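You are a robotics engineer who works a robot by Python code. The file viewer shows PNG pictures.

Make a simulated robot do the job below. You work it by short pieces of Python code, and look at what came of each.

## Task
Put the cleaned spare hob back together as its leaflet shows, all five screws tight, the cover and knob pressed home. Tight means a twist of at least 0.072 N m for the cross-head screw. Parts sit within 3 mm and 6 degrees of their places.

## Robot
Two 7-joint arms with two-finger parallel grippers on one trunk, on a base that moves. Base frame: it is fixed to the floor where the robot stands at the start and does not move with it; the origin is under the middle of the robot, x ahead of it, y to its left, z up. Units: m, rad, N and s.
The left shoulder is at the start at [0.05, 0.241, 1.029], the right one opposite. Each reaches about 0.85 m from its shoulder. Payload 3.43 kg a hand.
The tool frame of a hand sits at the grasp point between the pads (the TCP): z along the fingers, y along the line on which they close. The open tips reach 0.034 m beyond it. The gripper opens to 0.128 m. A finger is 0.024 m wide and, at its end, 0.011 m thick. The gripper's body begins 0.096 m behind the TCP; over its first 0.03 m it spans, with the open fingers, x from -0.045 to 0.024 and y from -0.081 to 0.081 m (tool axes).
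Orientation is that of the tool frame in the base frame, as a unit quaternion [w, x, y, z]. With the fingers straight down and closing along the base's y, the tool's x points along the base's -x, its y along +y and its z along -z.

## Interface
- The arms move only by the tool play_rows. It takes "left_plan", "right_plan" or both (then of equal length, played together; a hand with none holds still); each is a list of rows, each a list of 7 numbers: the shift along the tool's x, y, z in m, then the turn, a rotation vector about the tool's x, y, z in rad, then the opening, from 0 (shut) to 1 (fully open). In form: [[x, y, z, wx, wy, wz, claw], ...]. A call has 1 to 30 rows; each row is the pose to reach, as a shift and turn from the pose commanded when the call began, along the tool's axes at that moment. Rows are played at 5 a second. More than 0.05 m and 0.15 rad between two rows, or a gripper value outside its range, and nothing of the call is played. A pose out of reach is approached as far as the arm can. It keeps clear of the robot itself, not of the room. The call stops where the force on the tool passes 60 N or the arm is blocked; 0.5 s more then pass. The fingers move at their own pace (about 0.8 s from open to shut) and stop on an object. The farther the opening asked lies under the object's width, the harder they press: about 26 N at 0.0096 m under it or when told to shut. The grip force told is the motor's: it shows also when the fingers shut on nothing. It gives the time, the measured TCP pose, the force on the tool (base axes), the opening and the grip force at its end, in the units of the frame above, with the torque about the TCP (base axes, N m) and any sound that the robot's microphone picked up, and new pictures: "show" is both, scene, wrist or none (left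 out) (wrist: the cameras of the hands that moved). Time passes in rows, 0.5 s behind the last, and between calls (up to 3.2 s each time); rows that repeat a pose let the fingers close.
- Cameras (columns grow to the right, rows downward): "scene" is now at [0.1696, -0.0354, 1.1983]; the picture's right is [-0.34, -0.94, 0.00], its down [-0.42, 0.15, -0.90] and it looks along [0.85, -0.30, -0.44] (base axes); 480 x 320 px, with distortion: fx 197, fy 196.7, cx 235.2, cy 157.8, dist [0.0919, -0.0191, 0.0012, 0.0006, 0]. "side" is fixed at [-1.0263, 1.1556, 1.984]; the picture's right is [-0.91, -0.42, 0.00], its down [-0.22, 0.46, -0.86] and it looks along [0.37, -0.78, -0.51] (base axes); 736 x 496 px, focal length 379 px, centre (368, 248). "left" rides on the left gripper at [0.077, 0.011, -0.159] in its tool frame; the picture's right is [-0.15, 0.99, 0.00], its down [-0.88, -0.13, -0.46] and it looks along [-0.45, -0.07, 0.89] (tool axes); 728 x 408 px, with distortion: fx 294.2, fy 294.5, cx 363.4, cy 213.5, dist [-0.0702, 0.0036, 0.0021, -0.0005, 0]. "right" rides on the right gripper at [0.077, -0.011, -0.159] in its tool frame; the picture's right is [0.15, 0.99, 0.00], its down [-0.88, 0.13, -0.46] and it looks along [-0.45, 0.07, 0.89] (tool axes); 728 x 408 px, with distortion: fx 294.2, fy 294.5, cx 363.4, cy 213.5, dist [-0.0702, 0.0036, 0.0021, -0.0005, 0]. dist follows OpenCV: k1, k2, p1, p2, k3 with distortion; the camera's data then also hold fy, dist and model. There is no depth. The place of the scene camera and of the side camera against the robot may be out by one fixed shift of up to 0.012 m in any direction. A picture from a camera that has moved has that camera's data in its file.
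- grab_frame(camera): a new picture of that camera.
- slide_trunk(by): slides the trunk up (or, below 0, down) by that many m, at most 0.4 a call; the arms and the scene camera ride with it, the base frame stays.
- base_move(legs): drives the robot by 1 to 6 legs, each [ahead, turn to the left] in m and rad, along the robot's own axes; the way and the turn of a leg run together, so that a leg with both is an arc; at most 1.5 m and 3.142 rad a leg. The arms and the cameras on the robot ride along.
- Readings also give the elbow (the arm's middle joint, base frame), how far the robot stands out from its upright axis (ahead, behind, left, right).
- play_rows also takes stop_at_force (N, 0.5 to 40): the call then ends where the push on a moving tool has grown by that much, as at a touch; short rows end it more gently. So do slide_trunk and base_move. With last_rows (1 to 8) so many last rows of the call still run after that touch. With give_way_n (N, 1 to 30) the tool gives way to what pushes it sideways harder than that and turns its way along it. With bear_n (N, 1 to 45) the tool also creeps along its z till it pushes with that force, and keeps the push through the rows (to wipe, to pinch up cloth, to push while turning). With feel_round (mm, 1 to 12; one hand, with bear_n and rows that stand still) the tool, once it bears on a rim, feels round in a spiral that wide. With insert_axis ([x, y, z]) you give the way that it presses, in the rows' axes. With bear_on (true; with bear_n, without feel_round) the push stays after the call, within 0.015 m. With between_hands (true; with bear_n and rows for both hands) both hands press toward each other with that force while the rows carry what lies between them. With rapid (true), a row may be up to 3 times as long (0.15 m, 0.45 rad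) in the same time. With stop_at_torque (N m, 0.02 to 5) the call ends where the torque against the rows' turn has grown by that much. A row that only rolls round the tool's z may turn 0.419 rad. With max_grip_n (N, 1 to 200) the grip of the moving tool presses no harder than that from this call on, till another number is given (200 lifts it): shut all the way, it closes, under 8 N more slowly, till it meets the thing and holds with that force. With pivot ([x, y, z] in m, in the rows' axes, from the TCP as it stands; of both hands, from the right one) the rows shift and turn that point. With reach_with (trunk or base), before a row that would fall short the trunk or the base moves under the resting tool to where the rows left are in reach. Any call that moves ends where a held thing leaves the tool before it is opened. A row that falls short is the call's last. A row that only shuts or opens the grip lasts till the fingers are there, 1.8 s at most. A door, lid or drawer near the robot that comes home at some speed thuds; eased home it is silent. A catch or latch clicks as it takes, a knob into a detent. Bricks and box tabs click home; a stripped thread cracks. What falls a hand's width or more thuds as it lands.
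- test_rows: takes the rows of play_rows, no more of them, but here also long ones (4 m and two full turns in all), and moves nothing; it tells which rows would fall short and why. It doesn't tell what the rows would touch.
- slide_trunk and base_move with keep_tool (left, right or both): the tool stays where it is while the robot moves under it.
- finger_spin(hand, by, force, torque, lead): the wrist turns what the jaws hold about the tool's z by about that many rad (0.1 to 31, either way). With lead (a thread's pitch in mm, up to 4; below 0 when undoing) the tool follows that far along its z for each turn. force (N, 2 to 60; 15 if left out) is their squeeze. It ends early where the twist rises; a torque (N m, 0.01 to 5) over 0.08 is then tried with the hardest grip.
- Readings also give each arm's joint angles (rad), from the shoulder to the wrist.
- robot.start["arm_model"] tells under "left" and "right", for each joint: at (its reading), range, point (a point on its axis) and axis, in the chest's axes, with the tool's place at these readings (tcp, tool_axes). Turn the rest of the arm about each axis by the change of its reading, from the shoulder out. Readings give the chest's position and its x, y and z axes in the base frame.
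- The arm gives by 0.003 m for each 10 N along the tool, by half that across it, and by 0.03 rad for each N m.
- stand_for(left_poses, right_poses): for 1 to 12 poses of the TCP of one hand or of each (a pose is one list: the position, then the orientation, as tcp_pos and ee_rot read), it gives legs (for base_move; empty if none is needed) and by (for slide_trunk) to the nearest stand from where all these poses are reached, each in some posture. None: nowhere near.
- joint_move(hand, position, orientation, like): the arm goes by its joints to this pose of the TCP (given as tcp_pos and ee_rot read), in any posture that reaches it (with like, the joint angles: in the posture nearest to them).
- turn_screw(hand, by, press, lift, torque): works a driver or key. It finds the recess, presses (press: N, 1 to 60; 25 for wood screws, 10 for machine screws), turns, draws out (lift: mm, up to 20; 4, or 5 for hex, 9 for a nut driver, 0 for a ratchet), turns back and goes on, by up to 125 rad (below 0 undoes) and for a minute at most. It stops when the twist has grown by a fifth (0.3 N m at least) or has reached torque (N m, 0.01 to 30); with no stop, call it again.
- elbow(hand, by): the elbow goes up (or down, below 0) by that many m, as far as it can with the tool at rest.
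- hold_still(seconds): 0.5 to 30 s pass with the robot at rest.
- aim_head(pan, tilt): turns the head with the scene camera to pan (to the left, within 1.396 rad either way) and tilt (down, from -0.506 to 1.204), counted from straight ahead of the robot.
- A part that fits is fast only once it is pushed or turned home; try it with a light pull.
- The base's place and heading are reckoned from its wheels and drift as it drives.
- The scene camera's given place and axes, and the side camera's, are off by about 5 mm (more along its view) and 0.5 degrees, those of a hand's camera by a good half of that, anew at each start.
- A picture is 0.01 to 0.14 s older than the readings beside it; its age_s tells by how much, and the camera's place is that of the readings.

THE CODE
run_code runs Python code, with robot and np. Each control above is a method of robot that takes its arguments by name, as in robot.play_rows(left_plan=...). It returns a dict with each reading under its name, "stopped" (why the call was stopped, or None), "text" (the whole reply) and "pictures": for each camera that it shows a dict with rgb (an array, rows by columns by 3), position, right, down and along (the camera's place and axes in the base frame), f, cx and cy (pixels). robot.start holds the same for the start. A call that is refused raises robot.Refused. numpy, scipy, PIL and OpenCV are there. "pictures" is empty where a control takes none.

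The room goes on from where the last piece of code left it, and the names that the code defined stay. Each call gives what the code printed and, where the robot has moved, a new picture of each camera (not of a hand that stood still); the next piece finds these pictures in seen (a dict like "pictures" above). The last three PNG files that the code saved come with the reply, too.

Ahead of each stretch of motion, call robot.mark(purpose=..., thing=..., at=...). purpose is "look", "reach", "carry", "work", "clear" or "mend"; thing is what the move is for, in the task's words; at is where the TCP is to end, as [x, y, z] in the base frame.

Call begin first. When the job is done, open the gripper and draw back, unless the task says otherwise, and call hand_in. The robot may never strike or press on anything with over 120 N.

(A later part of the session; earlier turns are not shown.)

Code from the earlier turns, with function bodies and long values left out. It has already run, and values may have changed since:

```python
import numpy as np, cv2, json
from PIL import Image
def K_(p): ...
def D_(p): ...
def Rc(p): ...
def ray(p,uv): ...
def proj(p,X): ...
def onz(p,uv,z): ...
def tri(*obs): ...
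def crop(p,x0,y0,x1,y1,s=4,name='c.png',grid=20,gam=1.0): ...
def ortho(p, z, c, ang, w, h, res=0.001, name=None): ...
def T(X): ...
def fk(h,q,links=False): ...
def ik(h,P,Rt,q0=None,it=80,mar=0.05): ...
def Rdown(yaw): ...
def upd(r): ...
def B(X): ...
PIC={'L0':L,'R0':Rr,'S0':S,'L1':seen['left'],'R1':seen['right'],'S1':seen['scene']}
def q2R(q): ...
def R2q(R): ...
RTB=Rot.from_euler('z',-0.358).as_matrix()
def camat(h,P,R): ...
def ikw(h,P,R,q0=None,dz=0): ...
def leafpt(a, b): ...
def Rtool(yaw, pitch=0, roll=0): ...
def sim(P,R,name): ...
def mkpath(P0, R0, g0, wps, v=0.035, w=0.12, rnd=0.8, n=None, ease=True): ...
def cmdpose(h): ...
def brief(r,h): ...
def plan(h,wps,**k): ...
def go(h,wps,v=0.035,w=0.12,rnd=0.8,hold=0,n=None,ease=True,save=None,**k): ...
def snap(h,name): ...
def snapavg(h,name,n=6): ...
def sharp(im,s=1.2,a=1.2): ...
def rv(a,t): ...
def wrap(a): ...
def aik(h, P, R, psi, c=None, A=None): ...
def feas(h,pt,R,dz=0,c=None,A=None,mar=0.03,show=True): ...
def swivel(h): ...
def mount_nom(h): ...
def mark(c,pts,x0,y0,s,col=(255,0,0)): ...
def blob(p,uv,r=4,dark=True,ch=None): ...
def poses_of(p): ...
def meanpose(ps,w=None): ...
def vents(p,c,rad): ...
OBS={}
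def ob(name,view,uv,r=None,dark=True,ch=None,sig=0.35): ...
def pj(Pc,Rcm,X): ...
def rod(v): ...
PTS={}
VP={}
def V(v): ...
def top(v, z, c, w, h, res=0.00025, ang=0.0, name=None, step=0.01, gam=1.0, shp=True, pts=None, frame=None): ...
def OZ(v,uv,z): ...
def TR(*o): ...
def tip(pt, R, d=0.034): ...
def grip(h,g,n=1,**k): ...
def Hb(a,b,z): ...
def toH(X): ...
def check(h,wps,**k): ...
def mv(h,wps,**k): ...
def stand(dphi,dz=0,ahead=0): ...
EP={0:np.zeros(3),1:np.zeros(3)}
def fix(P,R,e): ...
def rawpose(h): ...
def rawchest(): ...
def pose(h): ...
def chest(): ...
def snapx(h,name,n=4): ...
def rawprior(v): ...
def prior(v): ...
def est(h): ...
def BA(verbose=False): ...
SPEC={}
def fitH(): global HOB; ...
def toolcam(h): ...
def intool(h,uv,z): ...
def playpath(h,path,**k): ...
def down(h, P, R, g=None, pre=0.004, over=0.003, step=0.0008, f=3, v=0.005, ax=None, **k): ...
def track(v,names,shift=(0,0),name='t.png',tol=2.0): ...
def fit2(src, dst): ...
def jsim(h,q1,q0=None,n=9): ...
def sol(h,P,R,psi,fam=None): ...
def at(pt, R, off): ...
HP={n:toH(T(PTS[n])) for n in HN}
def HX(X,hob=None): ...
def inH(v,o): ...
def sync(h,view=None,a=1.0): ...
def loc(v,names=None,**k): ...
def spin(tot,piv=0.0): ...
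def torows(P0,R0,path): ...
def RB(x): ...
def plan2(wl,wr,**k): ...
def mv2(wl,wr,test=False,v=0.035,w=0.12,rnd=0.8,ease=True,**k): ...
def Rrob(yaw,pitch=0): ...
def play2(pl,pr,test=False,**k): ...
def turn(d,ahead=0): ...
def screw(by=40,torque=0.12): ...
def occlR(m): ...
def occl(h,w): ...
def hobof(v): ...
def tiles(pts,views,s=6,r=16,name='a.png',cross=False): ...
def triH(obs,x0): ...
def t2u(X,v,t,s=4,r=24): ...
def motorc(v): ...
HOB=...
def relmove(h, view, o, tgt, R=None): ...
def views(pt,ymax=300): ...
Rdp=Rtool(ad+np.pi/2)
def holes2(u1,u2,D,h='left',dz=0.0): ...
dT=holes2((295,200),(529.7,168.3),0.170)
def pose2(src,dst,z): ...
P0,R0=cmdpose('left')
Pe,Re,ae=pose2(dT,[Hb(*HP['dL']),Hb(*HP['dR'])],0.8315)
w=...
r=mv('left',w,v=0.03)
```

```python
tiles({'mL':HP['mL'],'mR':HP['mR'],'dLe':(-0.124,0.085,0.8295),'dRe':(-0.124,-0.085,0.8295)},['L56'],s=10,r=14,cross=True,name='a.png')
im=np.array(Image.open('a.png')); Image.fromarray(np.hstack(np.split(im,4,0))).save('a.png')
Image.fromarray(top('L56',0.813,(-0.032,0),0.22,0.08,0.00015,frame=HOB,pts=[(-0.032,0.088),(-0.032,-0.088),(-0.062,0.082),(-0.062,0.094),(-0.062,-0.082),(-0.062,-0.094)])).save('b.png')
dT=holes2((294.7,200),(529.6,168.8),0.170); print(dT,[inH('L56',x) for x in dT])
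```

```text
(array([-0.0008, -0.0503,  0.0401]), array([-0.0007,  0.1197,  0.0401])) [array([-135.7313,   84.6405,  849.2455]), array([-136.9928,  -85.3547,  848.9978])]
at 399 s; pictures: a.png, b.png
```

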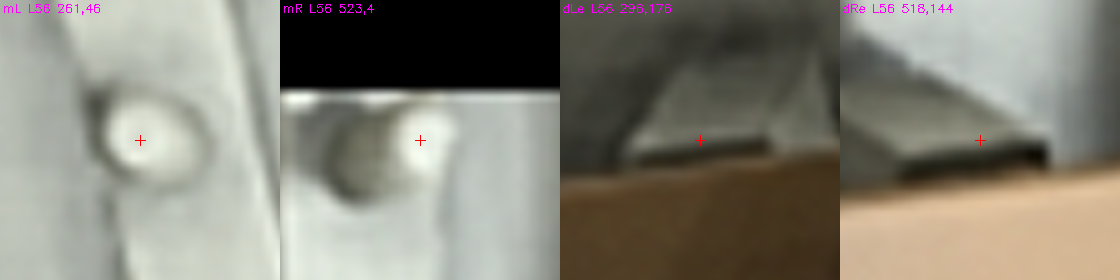

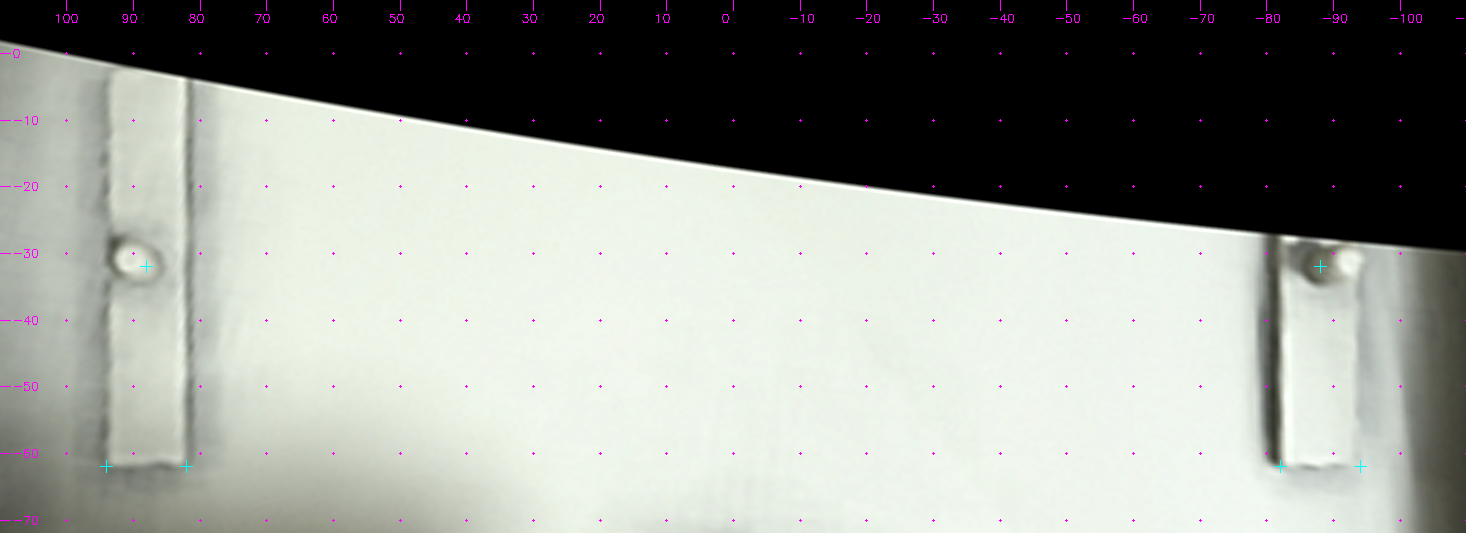

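```python
def rel2(h,view,src,dst,z,a=1.0):
    # commanded pose that takes tool points src from where the view shows them to table points dst (level), height z
    Pv,Rv=VP[view] if view in VP else prior(view); Pc,Rcm=cmdpose(h)
    Pe,Re,_=pose2(src,dst,z)
    Pm,Rm=meanpose([(Pv,Rv),(Pc,Rcm)],[a,1-a]) if a<1 else (Pv,Rv)
    return Pc+(Pe-Pm),(Re@Rm.T)@Rcm
dst=lambda:[Hb(*HP['dL']),Hb(*HP['dR'])]
P,R=rel2('left','L56',dT,dst(),0.8435,0.7)
r=mv('left',[(P,R,0)],v=0.002,stop_at_force=3); snapx('left','L57'); loc('L57',names=['postF'],man={})
print([inH('L57',x) for x in dT])
tiles({'mL':HP['mL'],'mR':HP['mR'],'dLe':(-0.124,0.085,0.8295),'dRe':(-0.124,-0.085,0.8295)},['L57'],s=10,r=14,cross=True,name='a.png')
im=np.array(Image.open('a.png')); Image.fromarray(np.hstack(np.split(im,4,0))).save('a.png')
crop(PIC['L57'],260,110,560,250,s=5,name='b.png')
```

```text
left T [ 0.6498 -0.1259  0.8816] z [-0.002 -0.    -1.   ] xang 2.826 F [-0.0007 -0.8544 -1.6   ] M [0.0, 0.0, -0.04] w 0.0353 gf 17.9 q [1.145, 1.018, -1.414, 2.039, -1.859, 1.487, 1.588]
  stopped: None | left joints allow a turn about the tool's z of: [4.538, -1.396]
  err mm [-0.4 -1.7 -3. ] rot [ 0.0019  0.0046 -0.001 ]
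L57 hob moved [ 0.6 -0.4  0.5] view [-0.  0.  0.] res [0.] HOB [ 0.7682 -0.2006] -0.3161
[array([-136.5828,   84.674 ,  842.3924]), array([-136.3427,  -85.3259,  842.3608])]
at 400 s; pictures: scene, left, side, t.png, a.png, b.png
```

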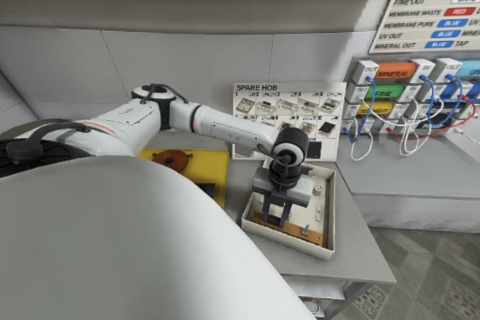

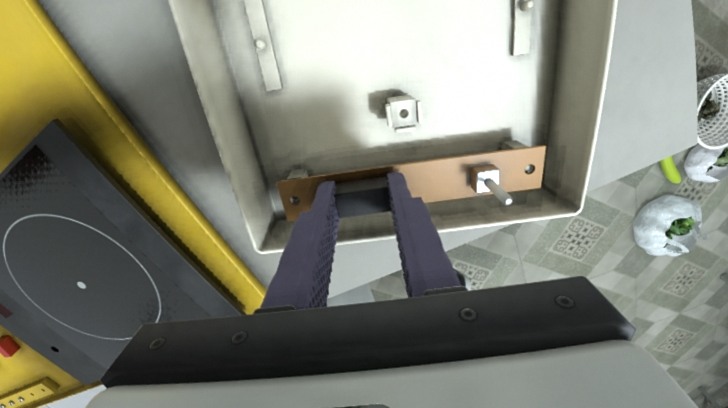

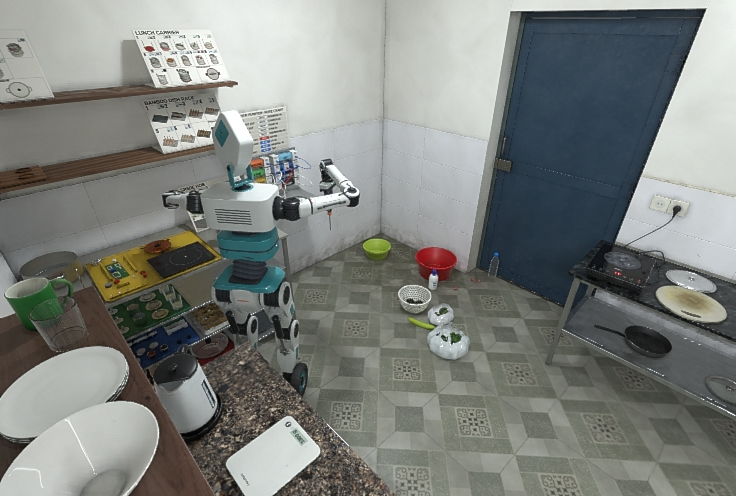

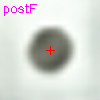

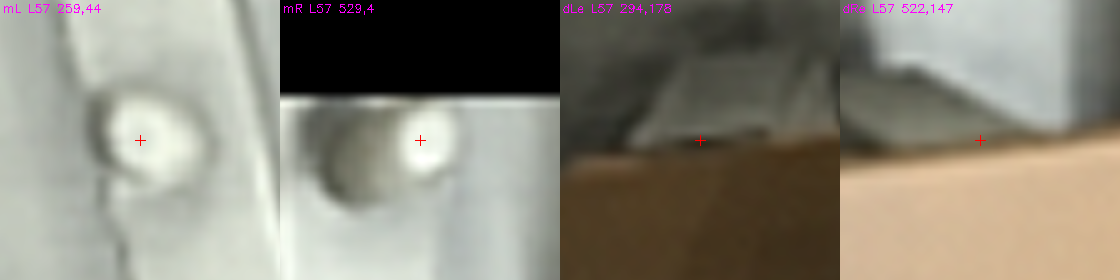

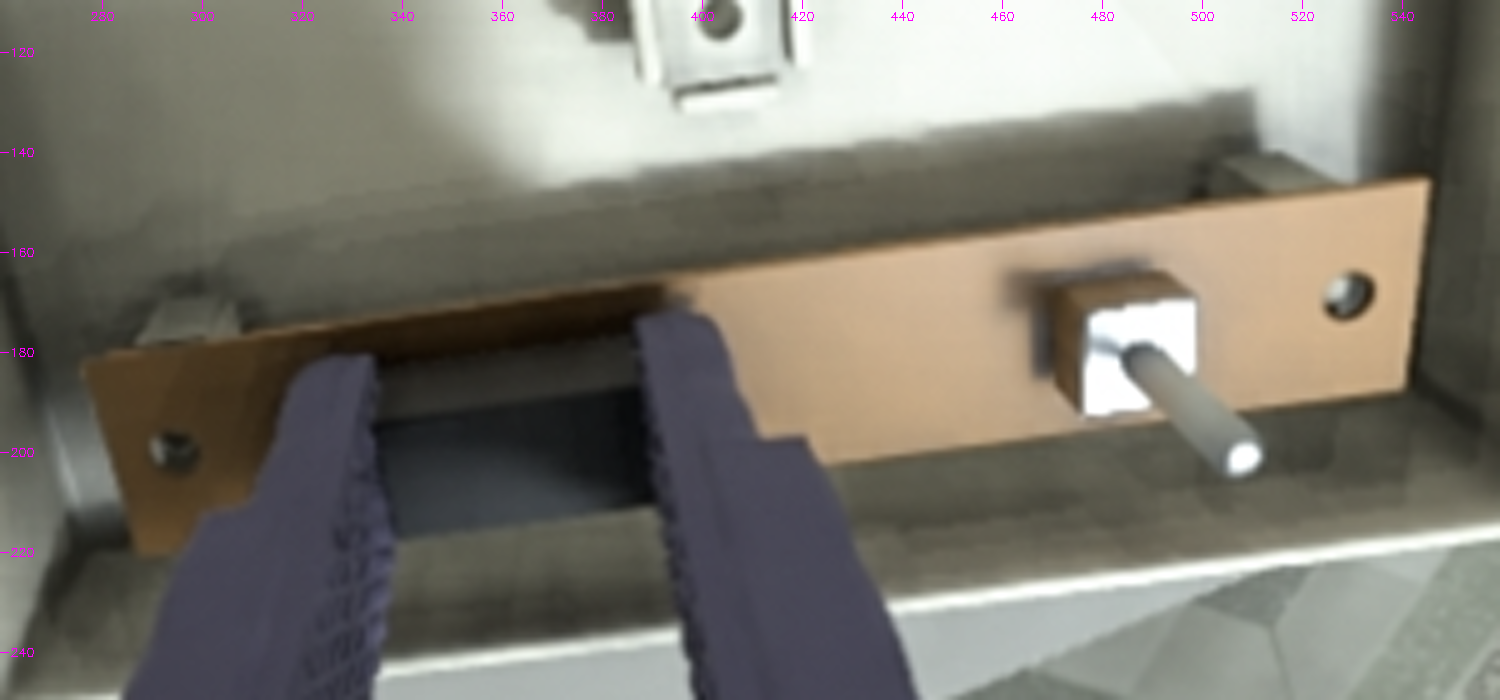

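```python
P,R=rel2('left','L57',dT,dst(),0.8315,1.0)
r=down('left',P,R,0,pre=0.008,over=0.003,step=0.0008,f=3.5,v=0.002)
snapx('left','L58'); loc('L58',names=['postF']); print([inH('L58',x) for x in dT])
crop(PIC['L58'],260,110,560,250,s=5,name='b.png')
```

```text
left T [ 0.6498 -0.1268  0.88  ] z [-0.002 -0.    -1.   ] xang 2.829 F [0.5855 0.4326 1.    ] M [-0.04, 0.04, 0.0] w 0.0353 gf 17.4 q [1.14, 1.018, -1.415, 2.037, -1.864, 1.48, 1.588]
  stopped: stopped in row 3 (left hand): the force on the tool changed by as much as was asked; the commanded pose now lies on the row's line, as far along as the tool got | left joints allow a turn about the tool's z of: [4.538, -1.396] / stopped in row 3 (left hand): the force on the tool changed by as much as was asked; the commanded pose now lies on the row's line, as far along as the tool got
L58 hob moved [-0.6 -0.2  0.9] view [ 0.  0. -0.] res [0.] HOB [ 0.7676 -0.2009] -0.3152
[array([-136.5089,   84.653 ,  839.8313]), array([-136.2659,  -85.3468,  839.9225])]
at 401 s; pictures: scene, side, t.png, b.png
```

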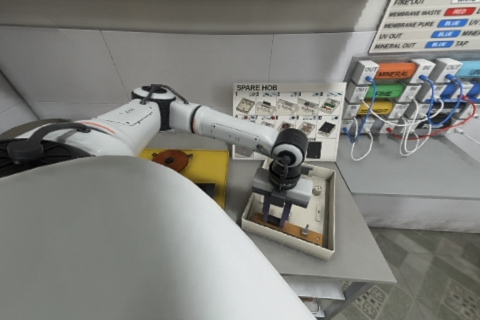

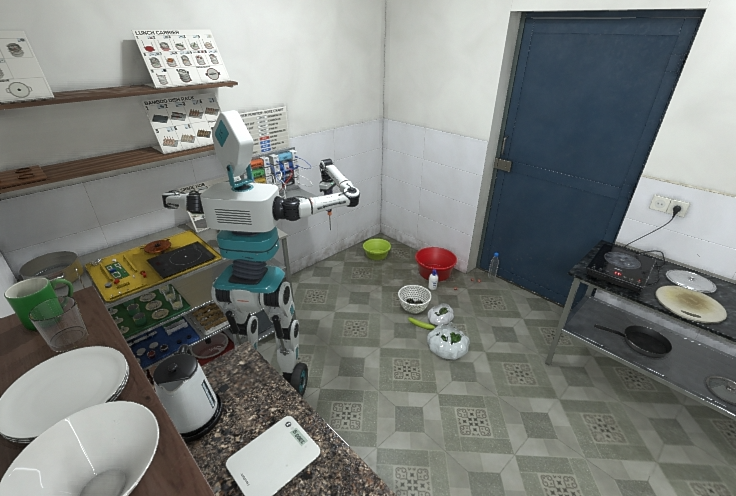

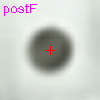

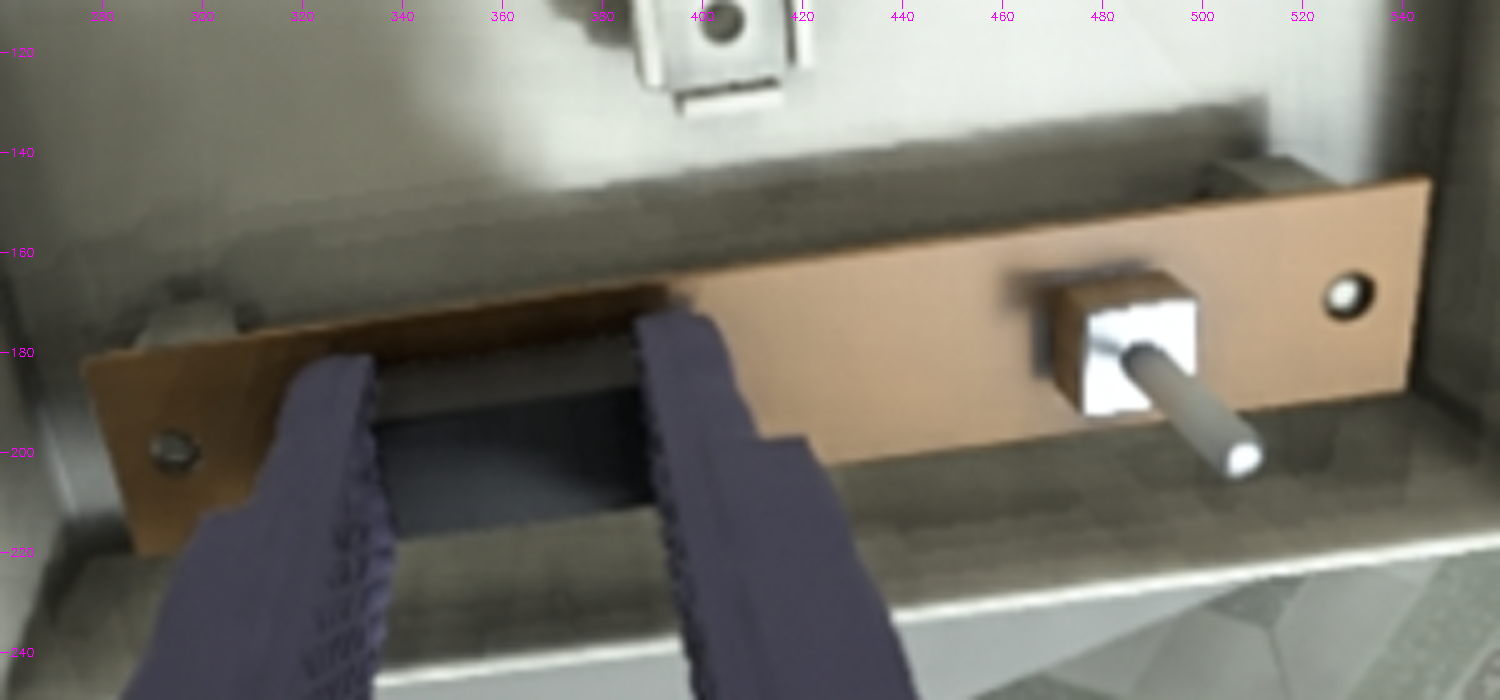

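```python
r=upd(robot.hold_still(seconds=1.0)); brief(r,'left'); print(RTB.T@np.array(r['left_moment']))
snapx('left','L58',8); loc('L58',names=['postF']); print([inH('L58',x) for x in dT])
def zoom(v,uv,r=9,s=24,gain=1.0,pts=()):
    t=cv2.warpAffine(sharp(PIC[v]['rgb'],1.0,0.8),np.array([[s,0,s*r-s*uv[0]],[0,s,s*r-s*uv[1]]]),(2*r*s,2*r*s),flags=cv2.INTER_CUBIC); t=np.clip(t*float(gain),0,255).astype(np.uint8)
    cv2.drawMarker(t,(s*r,s*r),(255,0,0),0,10,1)
    for q in pts: cv2.drawMarker(t,(int(s*r+s*(q[0]-uv[0])),int(s*r+s*(q[1]-uv[1]))),(0,255,255),0,10,1)
    return t
pv=lambda v,X:proj(V(v),HX(np.array(X),hobof(v)))[0]
Image.fromarray(np.vstack([np.hstack([zoom(v,(294.7,200),gain=2.0,pts=[pv(v,HP['dL'])]) for v in ('L56','L57','L58')]),np.hstack([zoom(v,(529.6,168.8),pts=[pv(v,HP['dR'])]) for v in ('L56','L57','L58')])])).save('a.png')
```

```text
left T [ 0.6498 -0.1269  0.8797] z [-0.002 -0.    -1.   ] xang 2.826 F [-0.3511  0.0822 -0.8   ] M [0.01, -0.04, 0.01] w 0.0353 gf 17.3 q [1.14, 1.016, -1.415, 2.035, -1.864, 1.484, 1.588]
[ 0.0234 -0.034   0.01  ]
L58 hob moved [ 0.8  0.  -0.6] view [-0.  0.  0.] res [0.] HOB [ 0.7684 -0.2009] -0.3158
[array([-136.3837,   84.7297,  840.0607]), array([-136.223 ,  -85.2701,  839.8801])]
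at 402 s; pictures: scene, side, t.png, a.png
```

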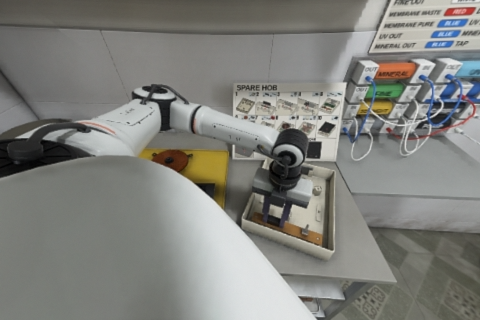

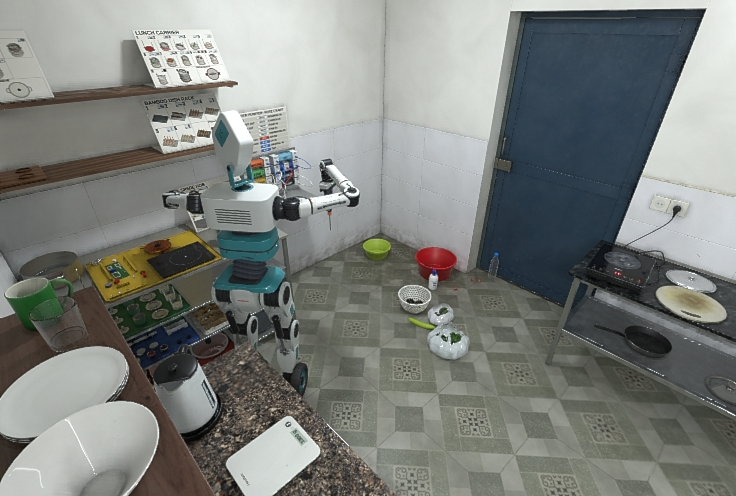

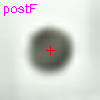

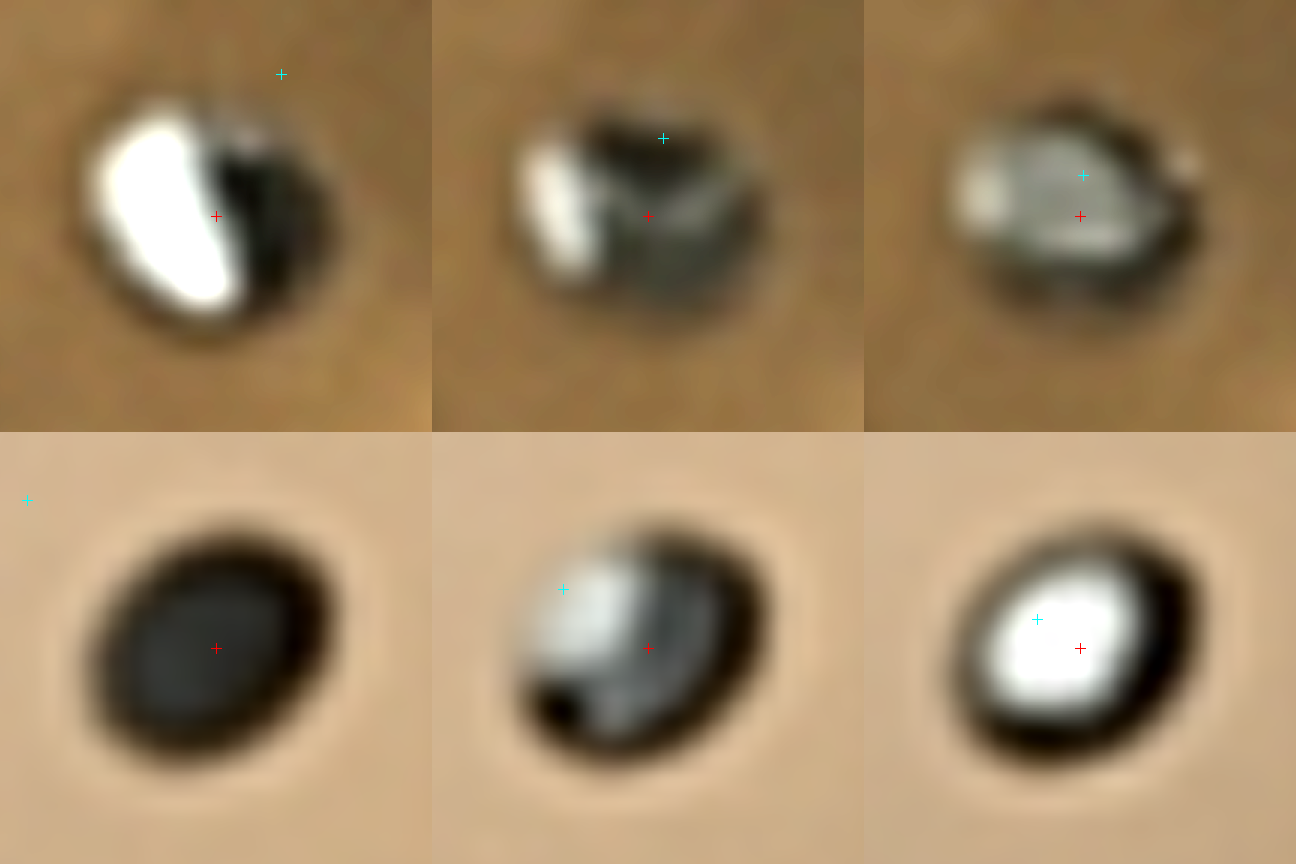

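```python
sync('left','L58')
P,R=rel2('left','L58',dT,dst(),0.8315,1.0)
r=down('left',P,R,0,pre=0.0075,over=0.003,step=0.0008,f=5,v=0.002)
snapx('left','L59'); loc('L59',names=['postF']); print([inH('L59',x) for x in dT])
crop(PIC['L59'],260,110,560,250,s=5,name='b.png')
```

```text
left T [ 0.6506 -0.1247  0.8726] z [-0.002 -0.004 -1.   ] xang 2.824 F [0.3046 0.3275 0.6   ] M [0.04, -0.04, -0.03] w 0.0353 gf 17.2 q [1.122, 1.019, -1.421, 2.032, -1.883, 1.461, 1.583]
  stopped: stopped in row 15 (left hand): the force on the tool changed by as much as was asked; the commanded pose now lies on the row's line, as far along as the tool got | left joints allow a turn about the tool's z of: [4.538, -1.396] / stopped in row 15 (left hand): the force on the tool changed by as much as was asked; the commanded pose now lies on the row's line, as far along as the tool got
L59 hob moved [-0.3  0.3 -0.5] view [ 0. -0. -0.] res [0.] HOB [ 0.768  -0.2005] -0.3163
[array([-135.9479,   85.6716,  831.7779]), array([-136.0534,  -84.3265,  832.5627])]
at 406 s; pictures: scene, left, side, t.png, b.png
```

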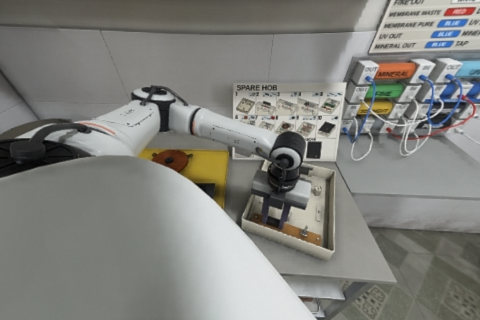

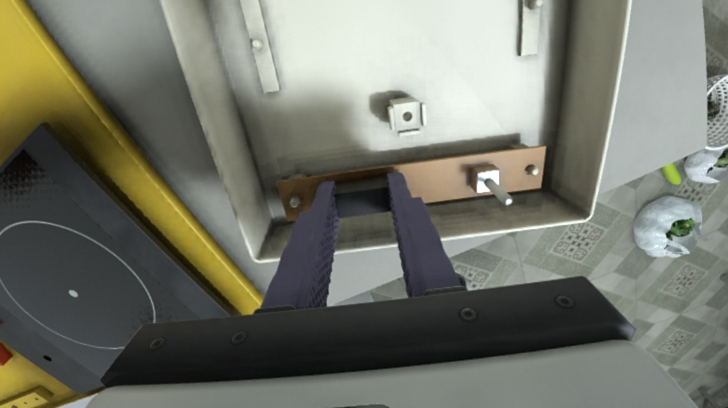

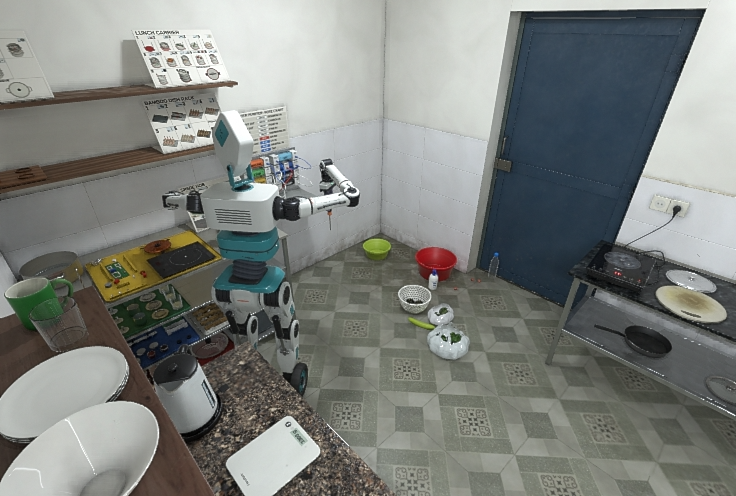

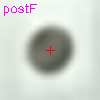

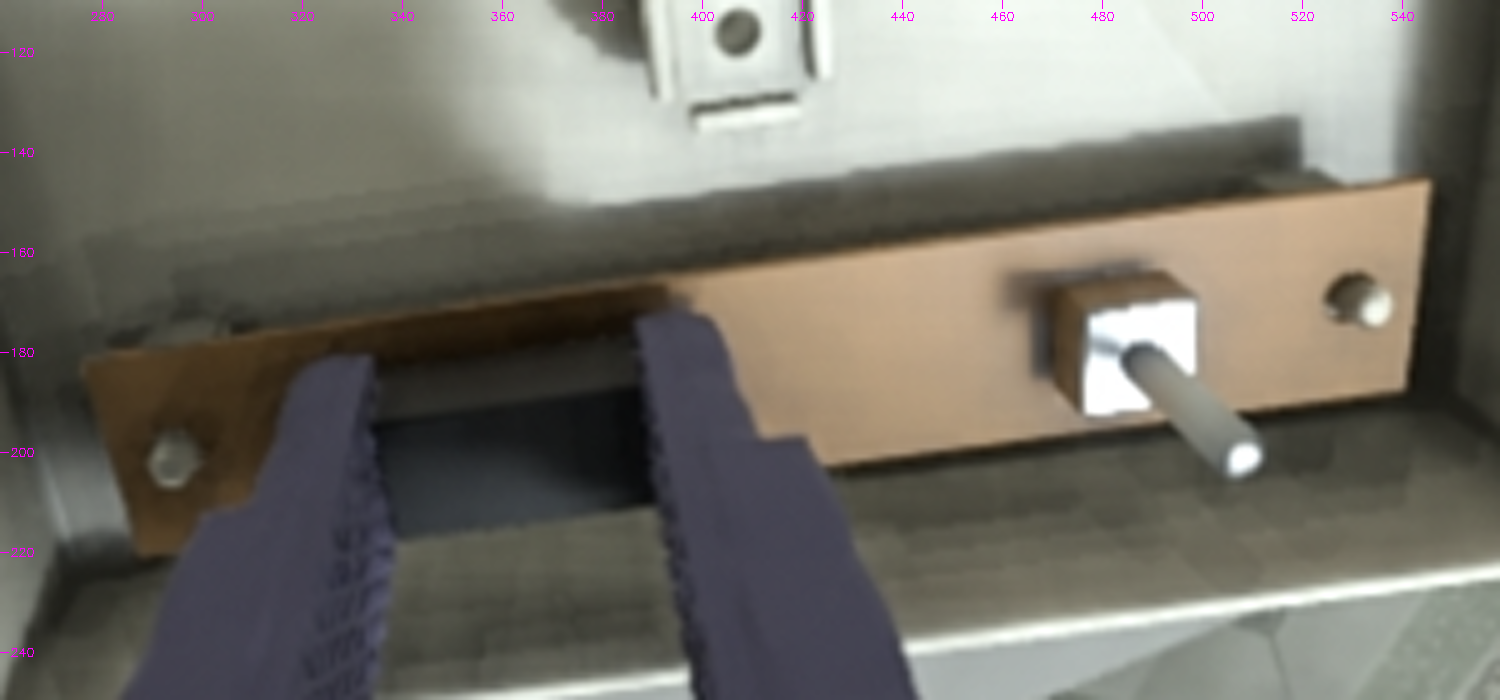

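```python
for n in ('dispH1','dispH2','fan'): SPEC.pop(n,None)
d=T(PTS['mbH2'])-T(PTS['mbH1']); am=np.arctan2(d[1],d[0]); print(am)
Rmb=Rtool(am+1.5*np.pi); sync('left','L59'); P0,R0=cmdpose('left')
w=[(P0+[0,0,0.055],R0,0.36),(tip((0.68,-0.03,0.91),Rtool(3.15)),Rtool(3.15),0.3),(tip((0.80,0.44,0.90),Rtool(4.5)),Rtool(4.5),0.2),(tip((0.816,0.527,0.875),Rmb),Rmb,0.2),(tip((0.816,0.527,0.838),Rmb),Rmb,0.2)]
ok=check('left',w+[(tip((0.816,0.527,0.808),Rmb),Rmb,0.2)]); print(ok,len(plan('left',w)[0]))
if ok:
    robot.mark(purpose='clear',thing='display board',at=(P0+[0,0,0.055]).tolist())
    r=grip('left',0.36)
    robot.mark(purpose='reach',thing='main board',at=tip((0.816,0.527,0.808),Rmb).tolist())
    r=mv('left',w); snapx('left','L60')
    track('L60',['mbH1','mbH2','scr2','scr3'])
```

```text
0.05826254074325918
True 24
left T [ 0.6519 -0.1235  0.8717] z [ 0.    -0.004 -1.   ] xang 2.824 F [0.1172 0.2574 0.5   ] M [-0.03, 0.02, 0.02] w 0.0462 gf 0.0 q [1.122, 1.021, -1.421, 2.033, -1.887, 1.461, 1.585]
  stopped: None | left joints allow a turn about the tool's z of: [4.538, -1.396]
left T [0.816  0.5269 0.8735] z [-0.003 -0.001 -1.   ] xang -1.512 F [ 0.7372 -0.2581 -0.8   ] M [0.02, 0.0, -0.02] w 0.0264 gf 0.1 q [1.475, 2.07, -2.073, 0.923, -1.152, 1.145, 1.267]
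  stopped: None | left joints allow a turn about the tool's z of: [4.189, -1.745]
  err mm [ 0.  -0.1  1.5] rot [-0.0006  0.0028  0.0005]
L60 {'mbH1': (7.3, 9.3), 'mbH2': (-0.8, -1.1), 'scr2': (-0.9, 0.4), 'scr3': (-1.0, 0.5)}
  dropped mbH1
at 412 s; pictures: scene, left, side, t.png
```

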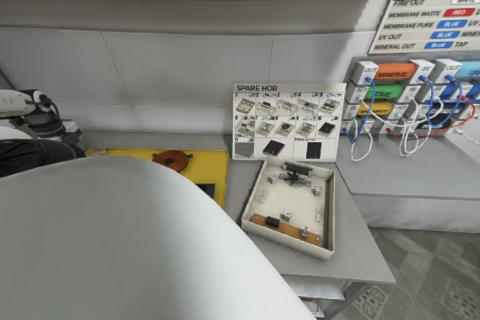

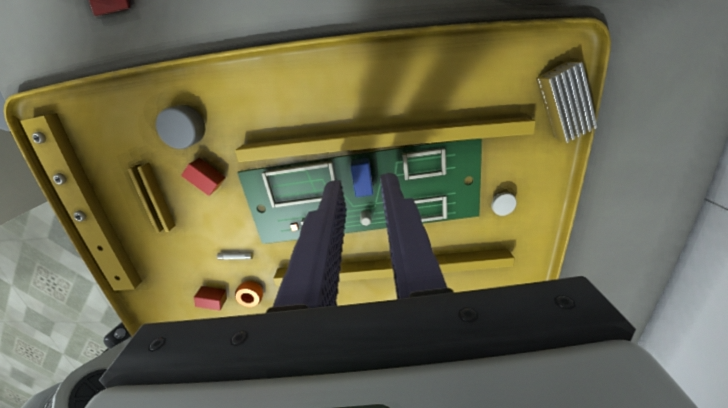

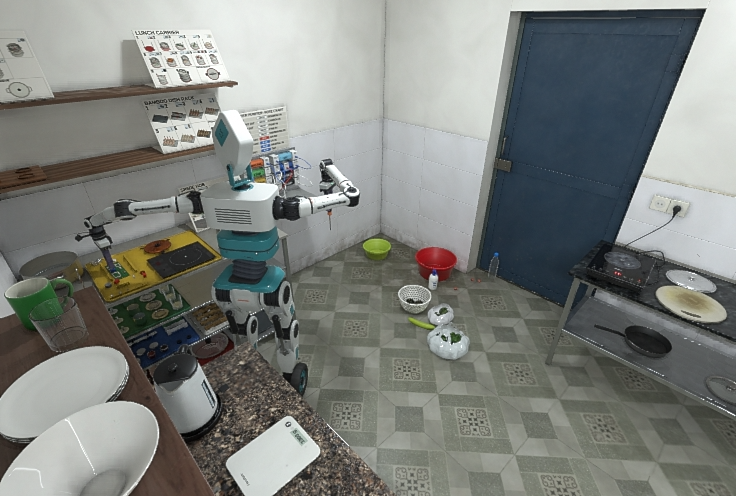

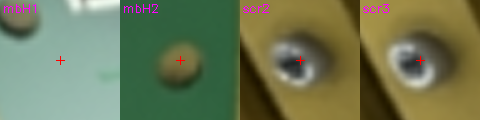

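```python
u=blob(PIC['L60'],(261.3,209),4.5); print(u); ob('mbH1','L60',u); BA()
print(T(VP['L60'][0]), T(PTS['mbH1']),T(PTS['mbH2']))
h1,h2=T(PTS['mbH1']),T(PTS['mbH2']); MBF=((h1+h2)/2,np.arctan2(*(h2-h1)[[1,0]])+np.pi/2)
ims=[top(v,0.8045,(0,0),0.21,0.085,0.00014,frame=MBF) for v in ('L60','L43')]
Image.fromarray(np.vstack(ims)).save('a.png')
top('L60',0.815,(0.68,0.50),0.24,0.12,0.00018,name='b.png')
top('L60',0.815,(0.955,0.54),0.16,0.11,0.00016,name='c.png')
```

```text
(259.88, 210.31)
mountL [ 2.97  0.61  3.81 -3.52 -0.42 -3.94 -0.27] +- [0.35 0.28 0.5 ] R [ 2.52 -1.47 -3.26  0.05  1.16 -4.24 -0.49] chi2 91.4 dof 250 ep [-0.   1.1 -3.9] [0.4 1.  1.3]
    mbH1 [0.7269 0.5048 0.8029] [0.4 0.3 0.7] {'L6': 0.4, 'L7': 0.2, 'L9': 0.2, 'L21': 0.2, 'L54': 0.3, 'L60': 2.2}
[0.8169 0.5268 0.8736] [0.7269 0.5048 0.8029] [0.9035 0.5156 0.8022]
at 412 s; pictures: a.png, b.png, c.png
```

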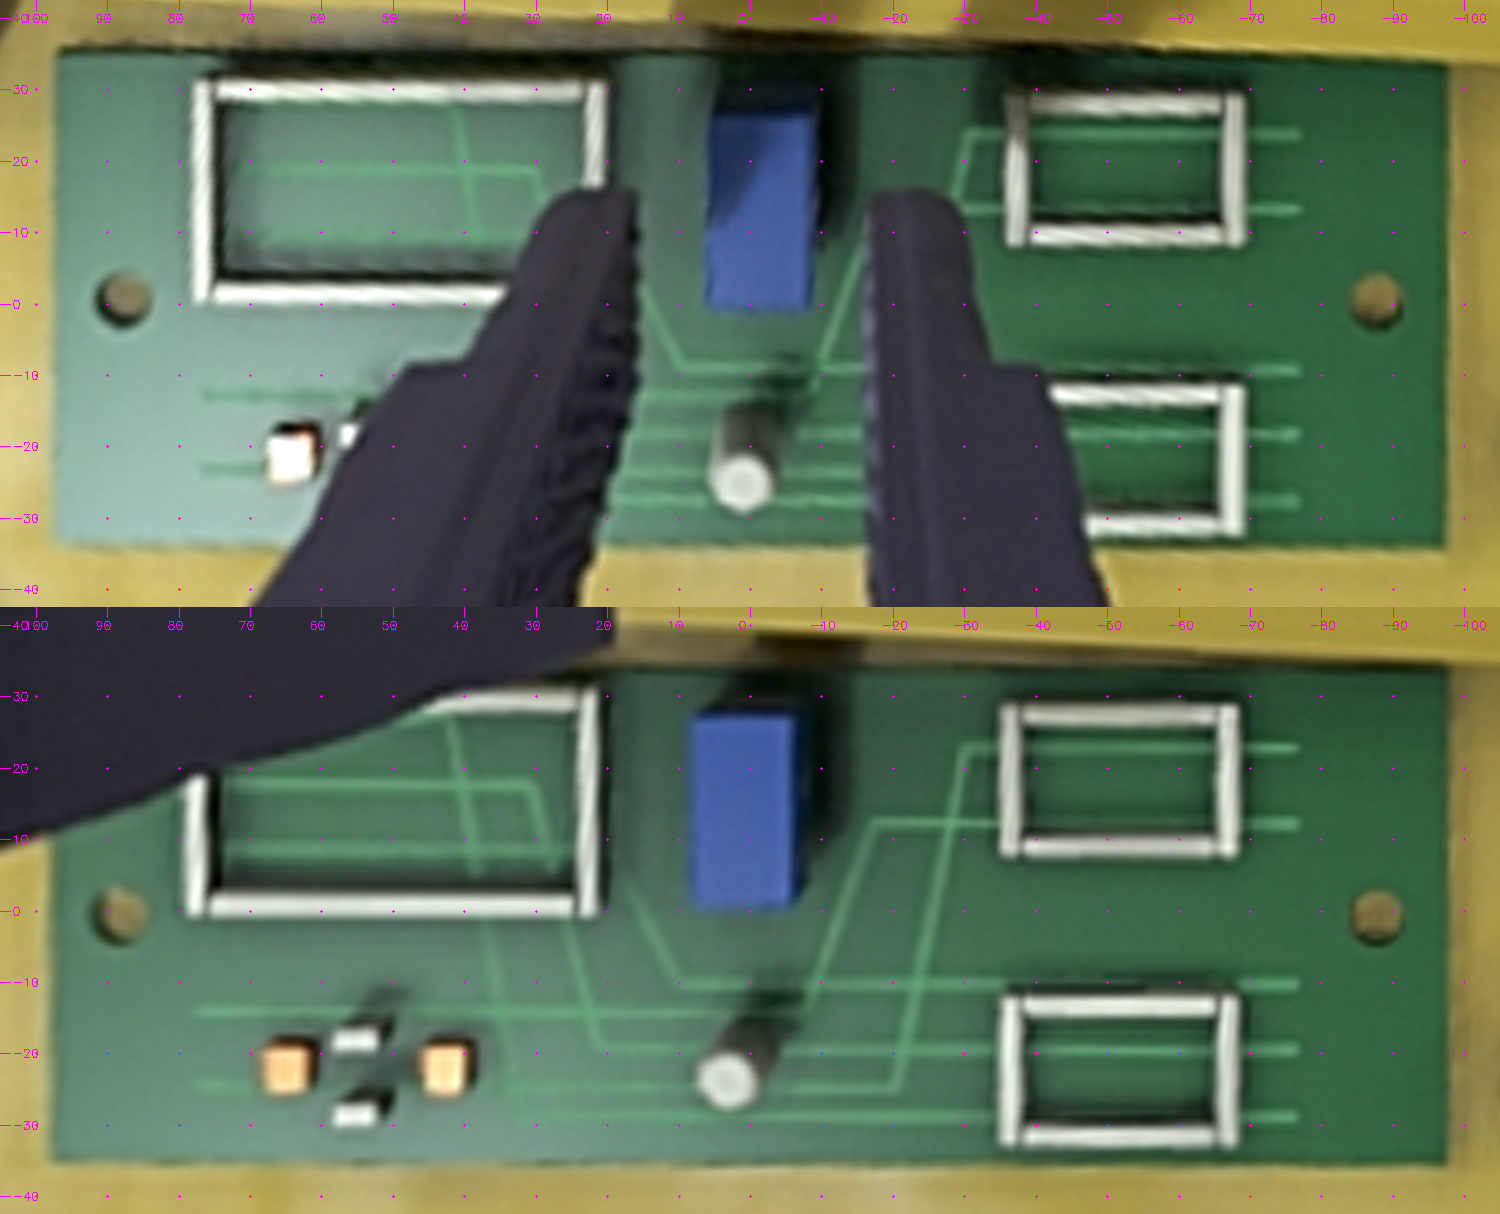

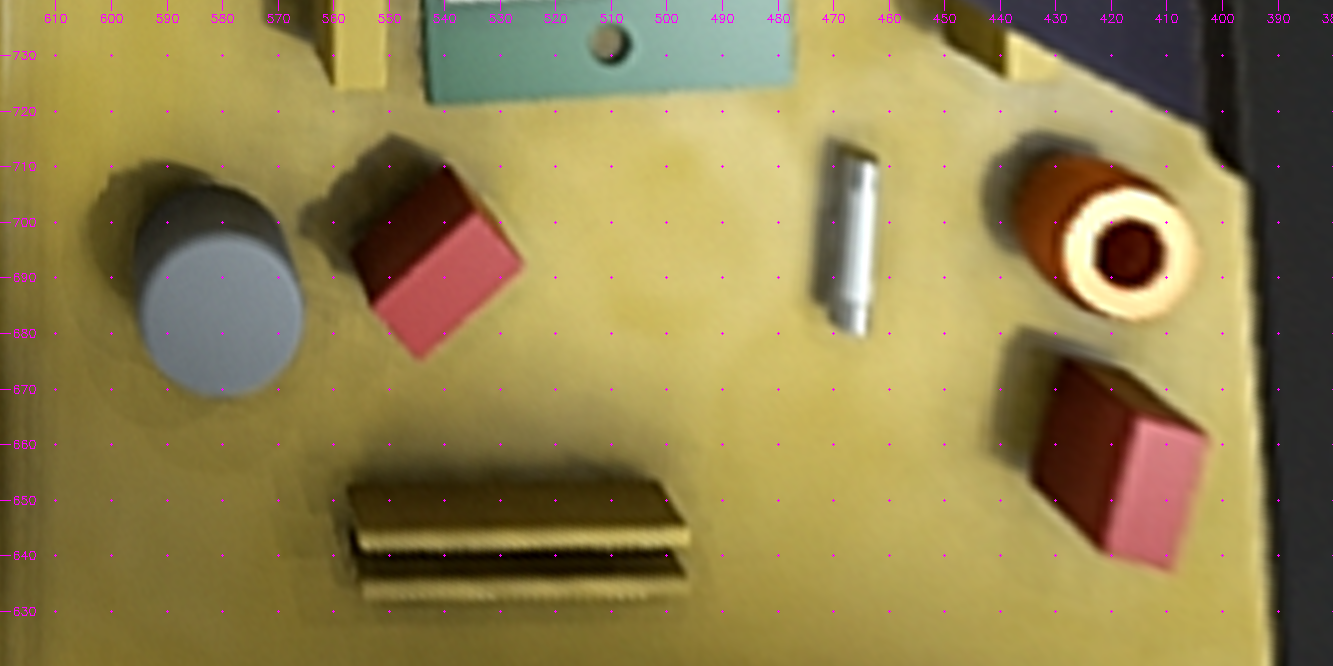

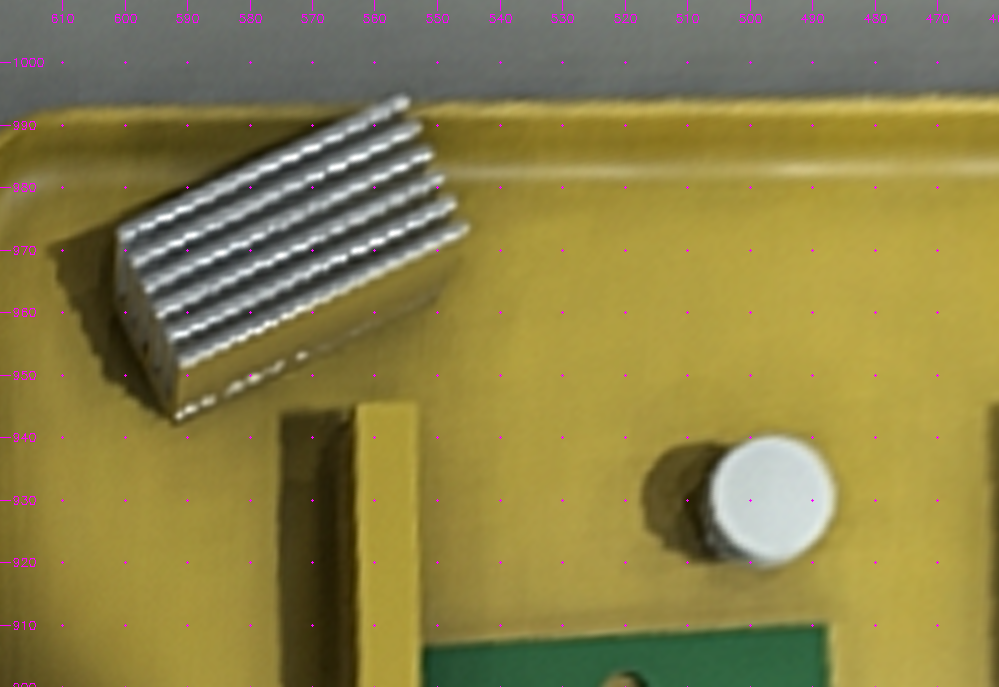

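```python
ob('mbH1','L60',(261.5,209.0)); BA()
h1,h2=T(PTS['mbH1']),T(PTS['mbH2']); MBF=((h1+h2)/2,np.arctan2(*(h2-h1)[[1,0]])+np.pi/2); print(T(VP['L60'][0]),h1,h2,MBF)
im=top('L60',0.820,(0.017,0),0.05,0.05,0.0001,frame=MBF,pts=[(0.017,0)],name='a.png')
c=MBF[0][:2]+0.017*np.array([np.cos(MBF[1]),np.sin(MBF[1])]); print(c)
```

```text
mountL [ 2.94  0.53  3.82 -3.79 -0.32 -3.95 -0.28] +- [0.35 0.28 0.5 ] R [ 2.52 -1.47 -3.25  0.06  1.17 -4.23 -0.49] chi2 78.9 dof 250 ep [-0.1  0.9 -3.6] [0.4 1.  1.3]
[0.8166 0.5268 0.8737] [0.727  0.5049 0.8025] [0.9034 0.5156 0.8021] (array([0.8152, 0.5103, 0.8023]), np.float64(1.6310232721503455))
[0.8142 0.5272]
at 412 s; pictures: a.png
```

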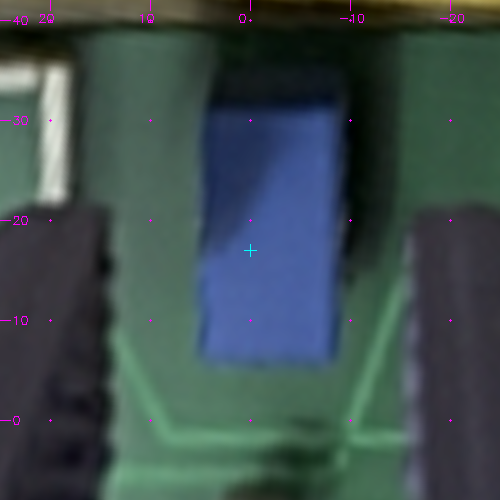

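```python
def Mb(a,b,z,F=None):
    o,t=F or MBF; return np.array([o[0]+a*np.cos(t)-b*np.sin(t),o[1]+a*np.sin(t)+b*np.cos(t),z])
sync('left','L60',0.7); Rmb=Rtool(MBF[1]+np.pi)
r=mv('left',[(tip(Mb(0.016,-0.002,0.8095),Rmb),Rmb,0.175)],v=0.007,stop_at_force=4)
if not r['stopped']:
    r=grip('left',0.0,n=2,max_grip_n=25); snapx('left','L61'); print(T(prior('L61')[0]))
    crop(PIC['L61'],220,130,520,270,s=5,name='b.png')
```

```text
left T [0.8177 0.5257 0.8454] z [ 0.  0. -1.] xang -1.513 F [ 0.9595 -0.2816  0.7   ] M [0.0, -0.01, -0.02] w 0.0222 gf 0.0 q [1.576, 2.033, -2.217, 0.862, -1.121, 1.096, 1.239]
  stopped: None | left joints allow a turn about the tool's z of: [4.189, -2.094]
  err mm [ 1.4 -0.6  1.9] rot [ 0.      0.     -0.0024]
left T [0.8179 0.5256 0.8453] z [ 0.  0. -1.] xang -1.513 F [-0.188  -0.9245 -1.    ] M [0.02, -0.08, -0.04] w 0.0135 gf 26.6 q [1.578, 2.032, -2.218, 0.862, -1.121, 1.096, 1.239]
  stopped: None | left joints allow a turn about the tool's z of: [4.189, -2.094]
[0.8177 0.5263 0.8451]
at 415 s; pictures: scene, left, side, b.png
```

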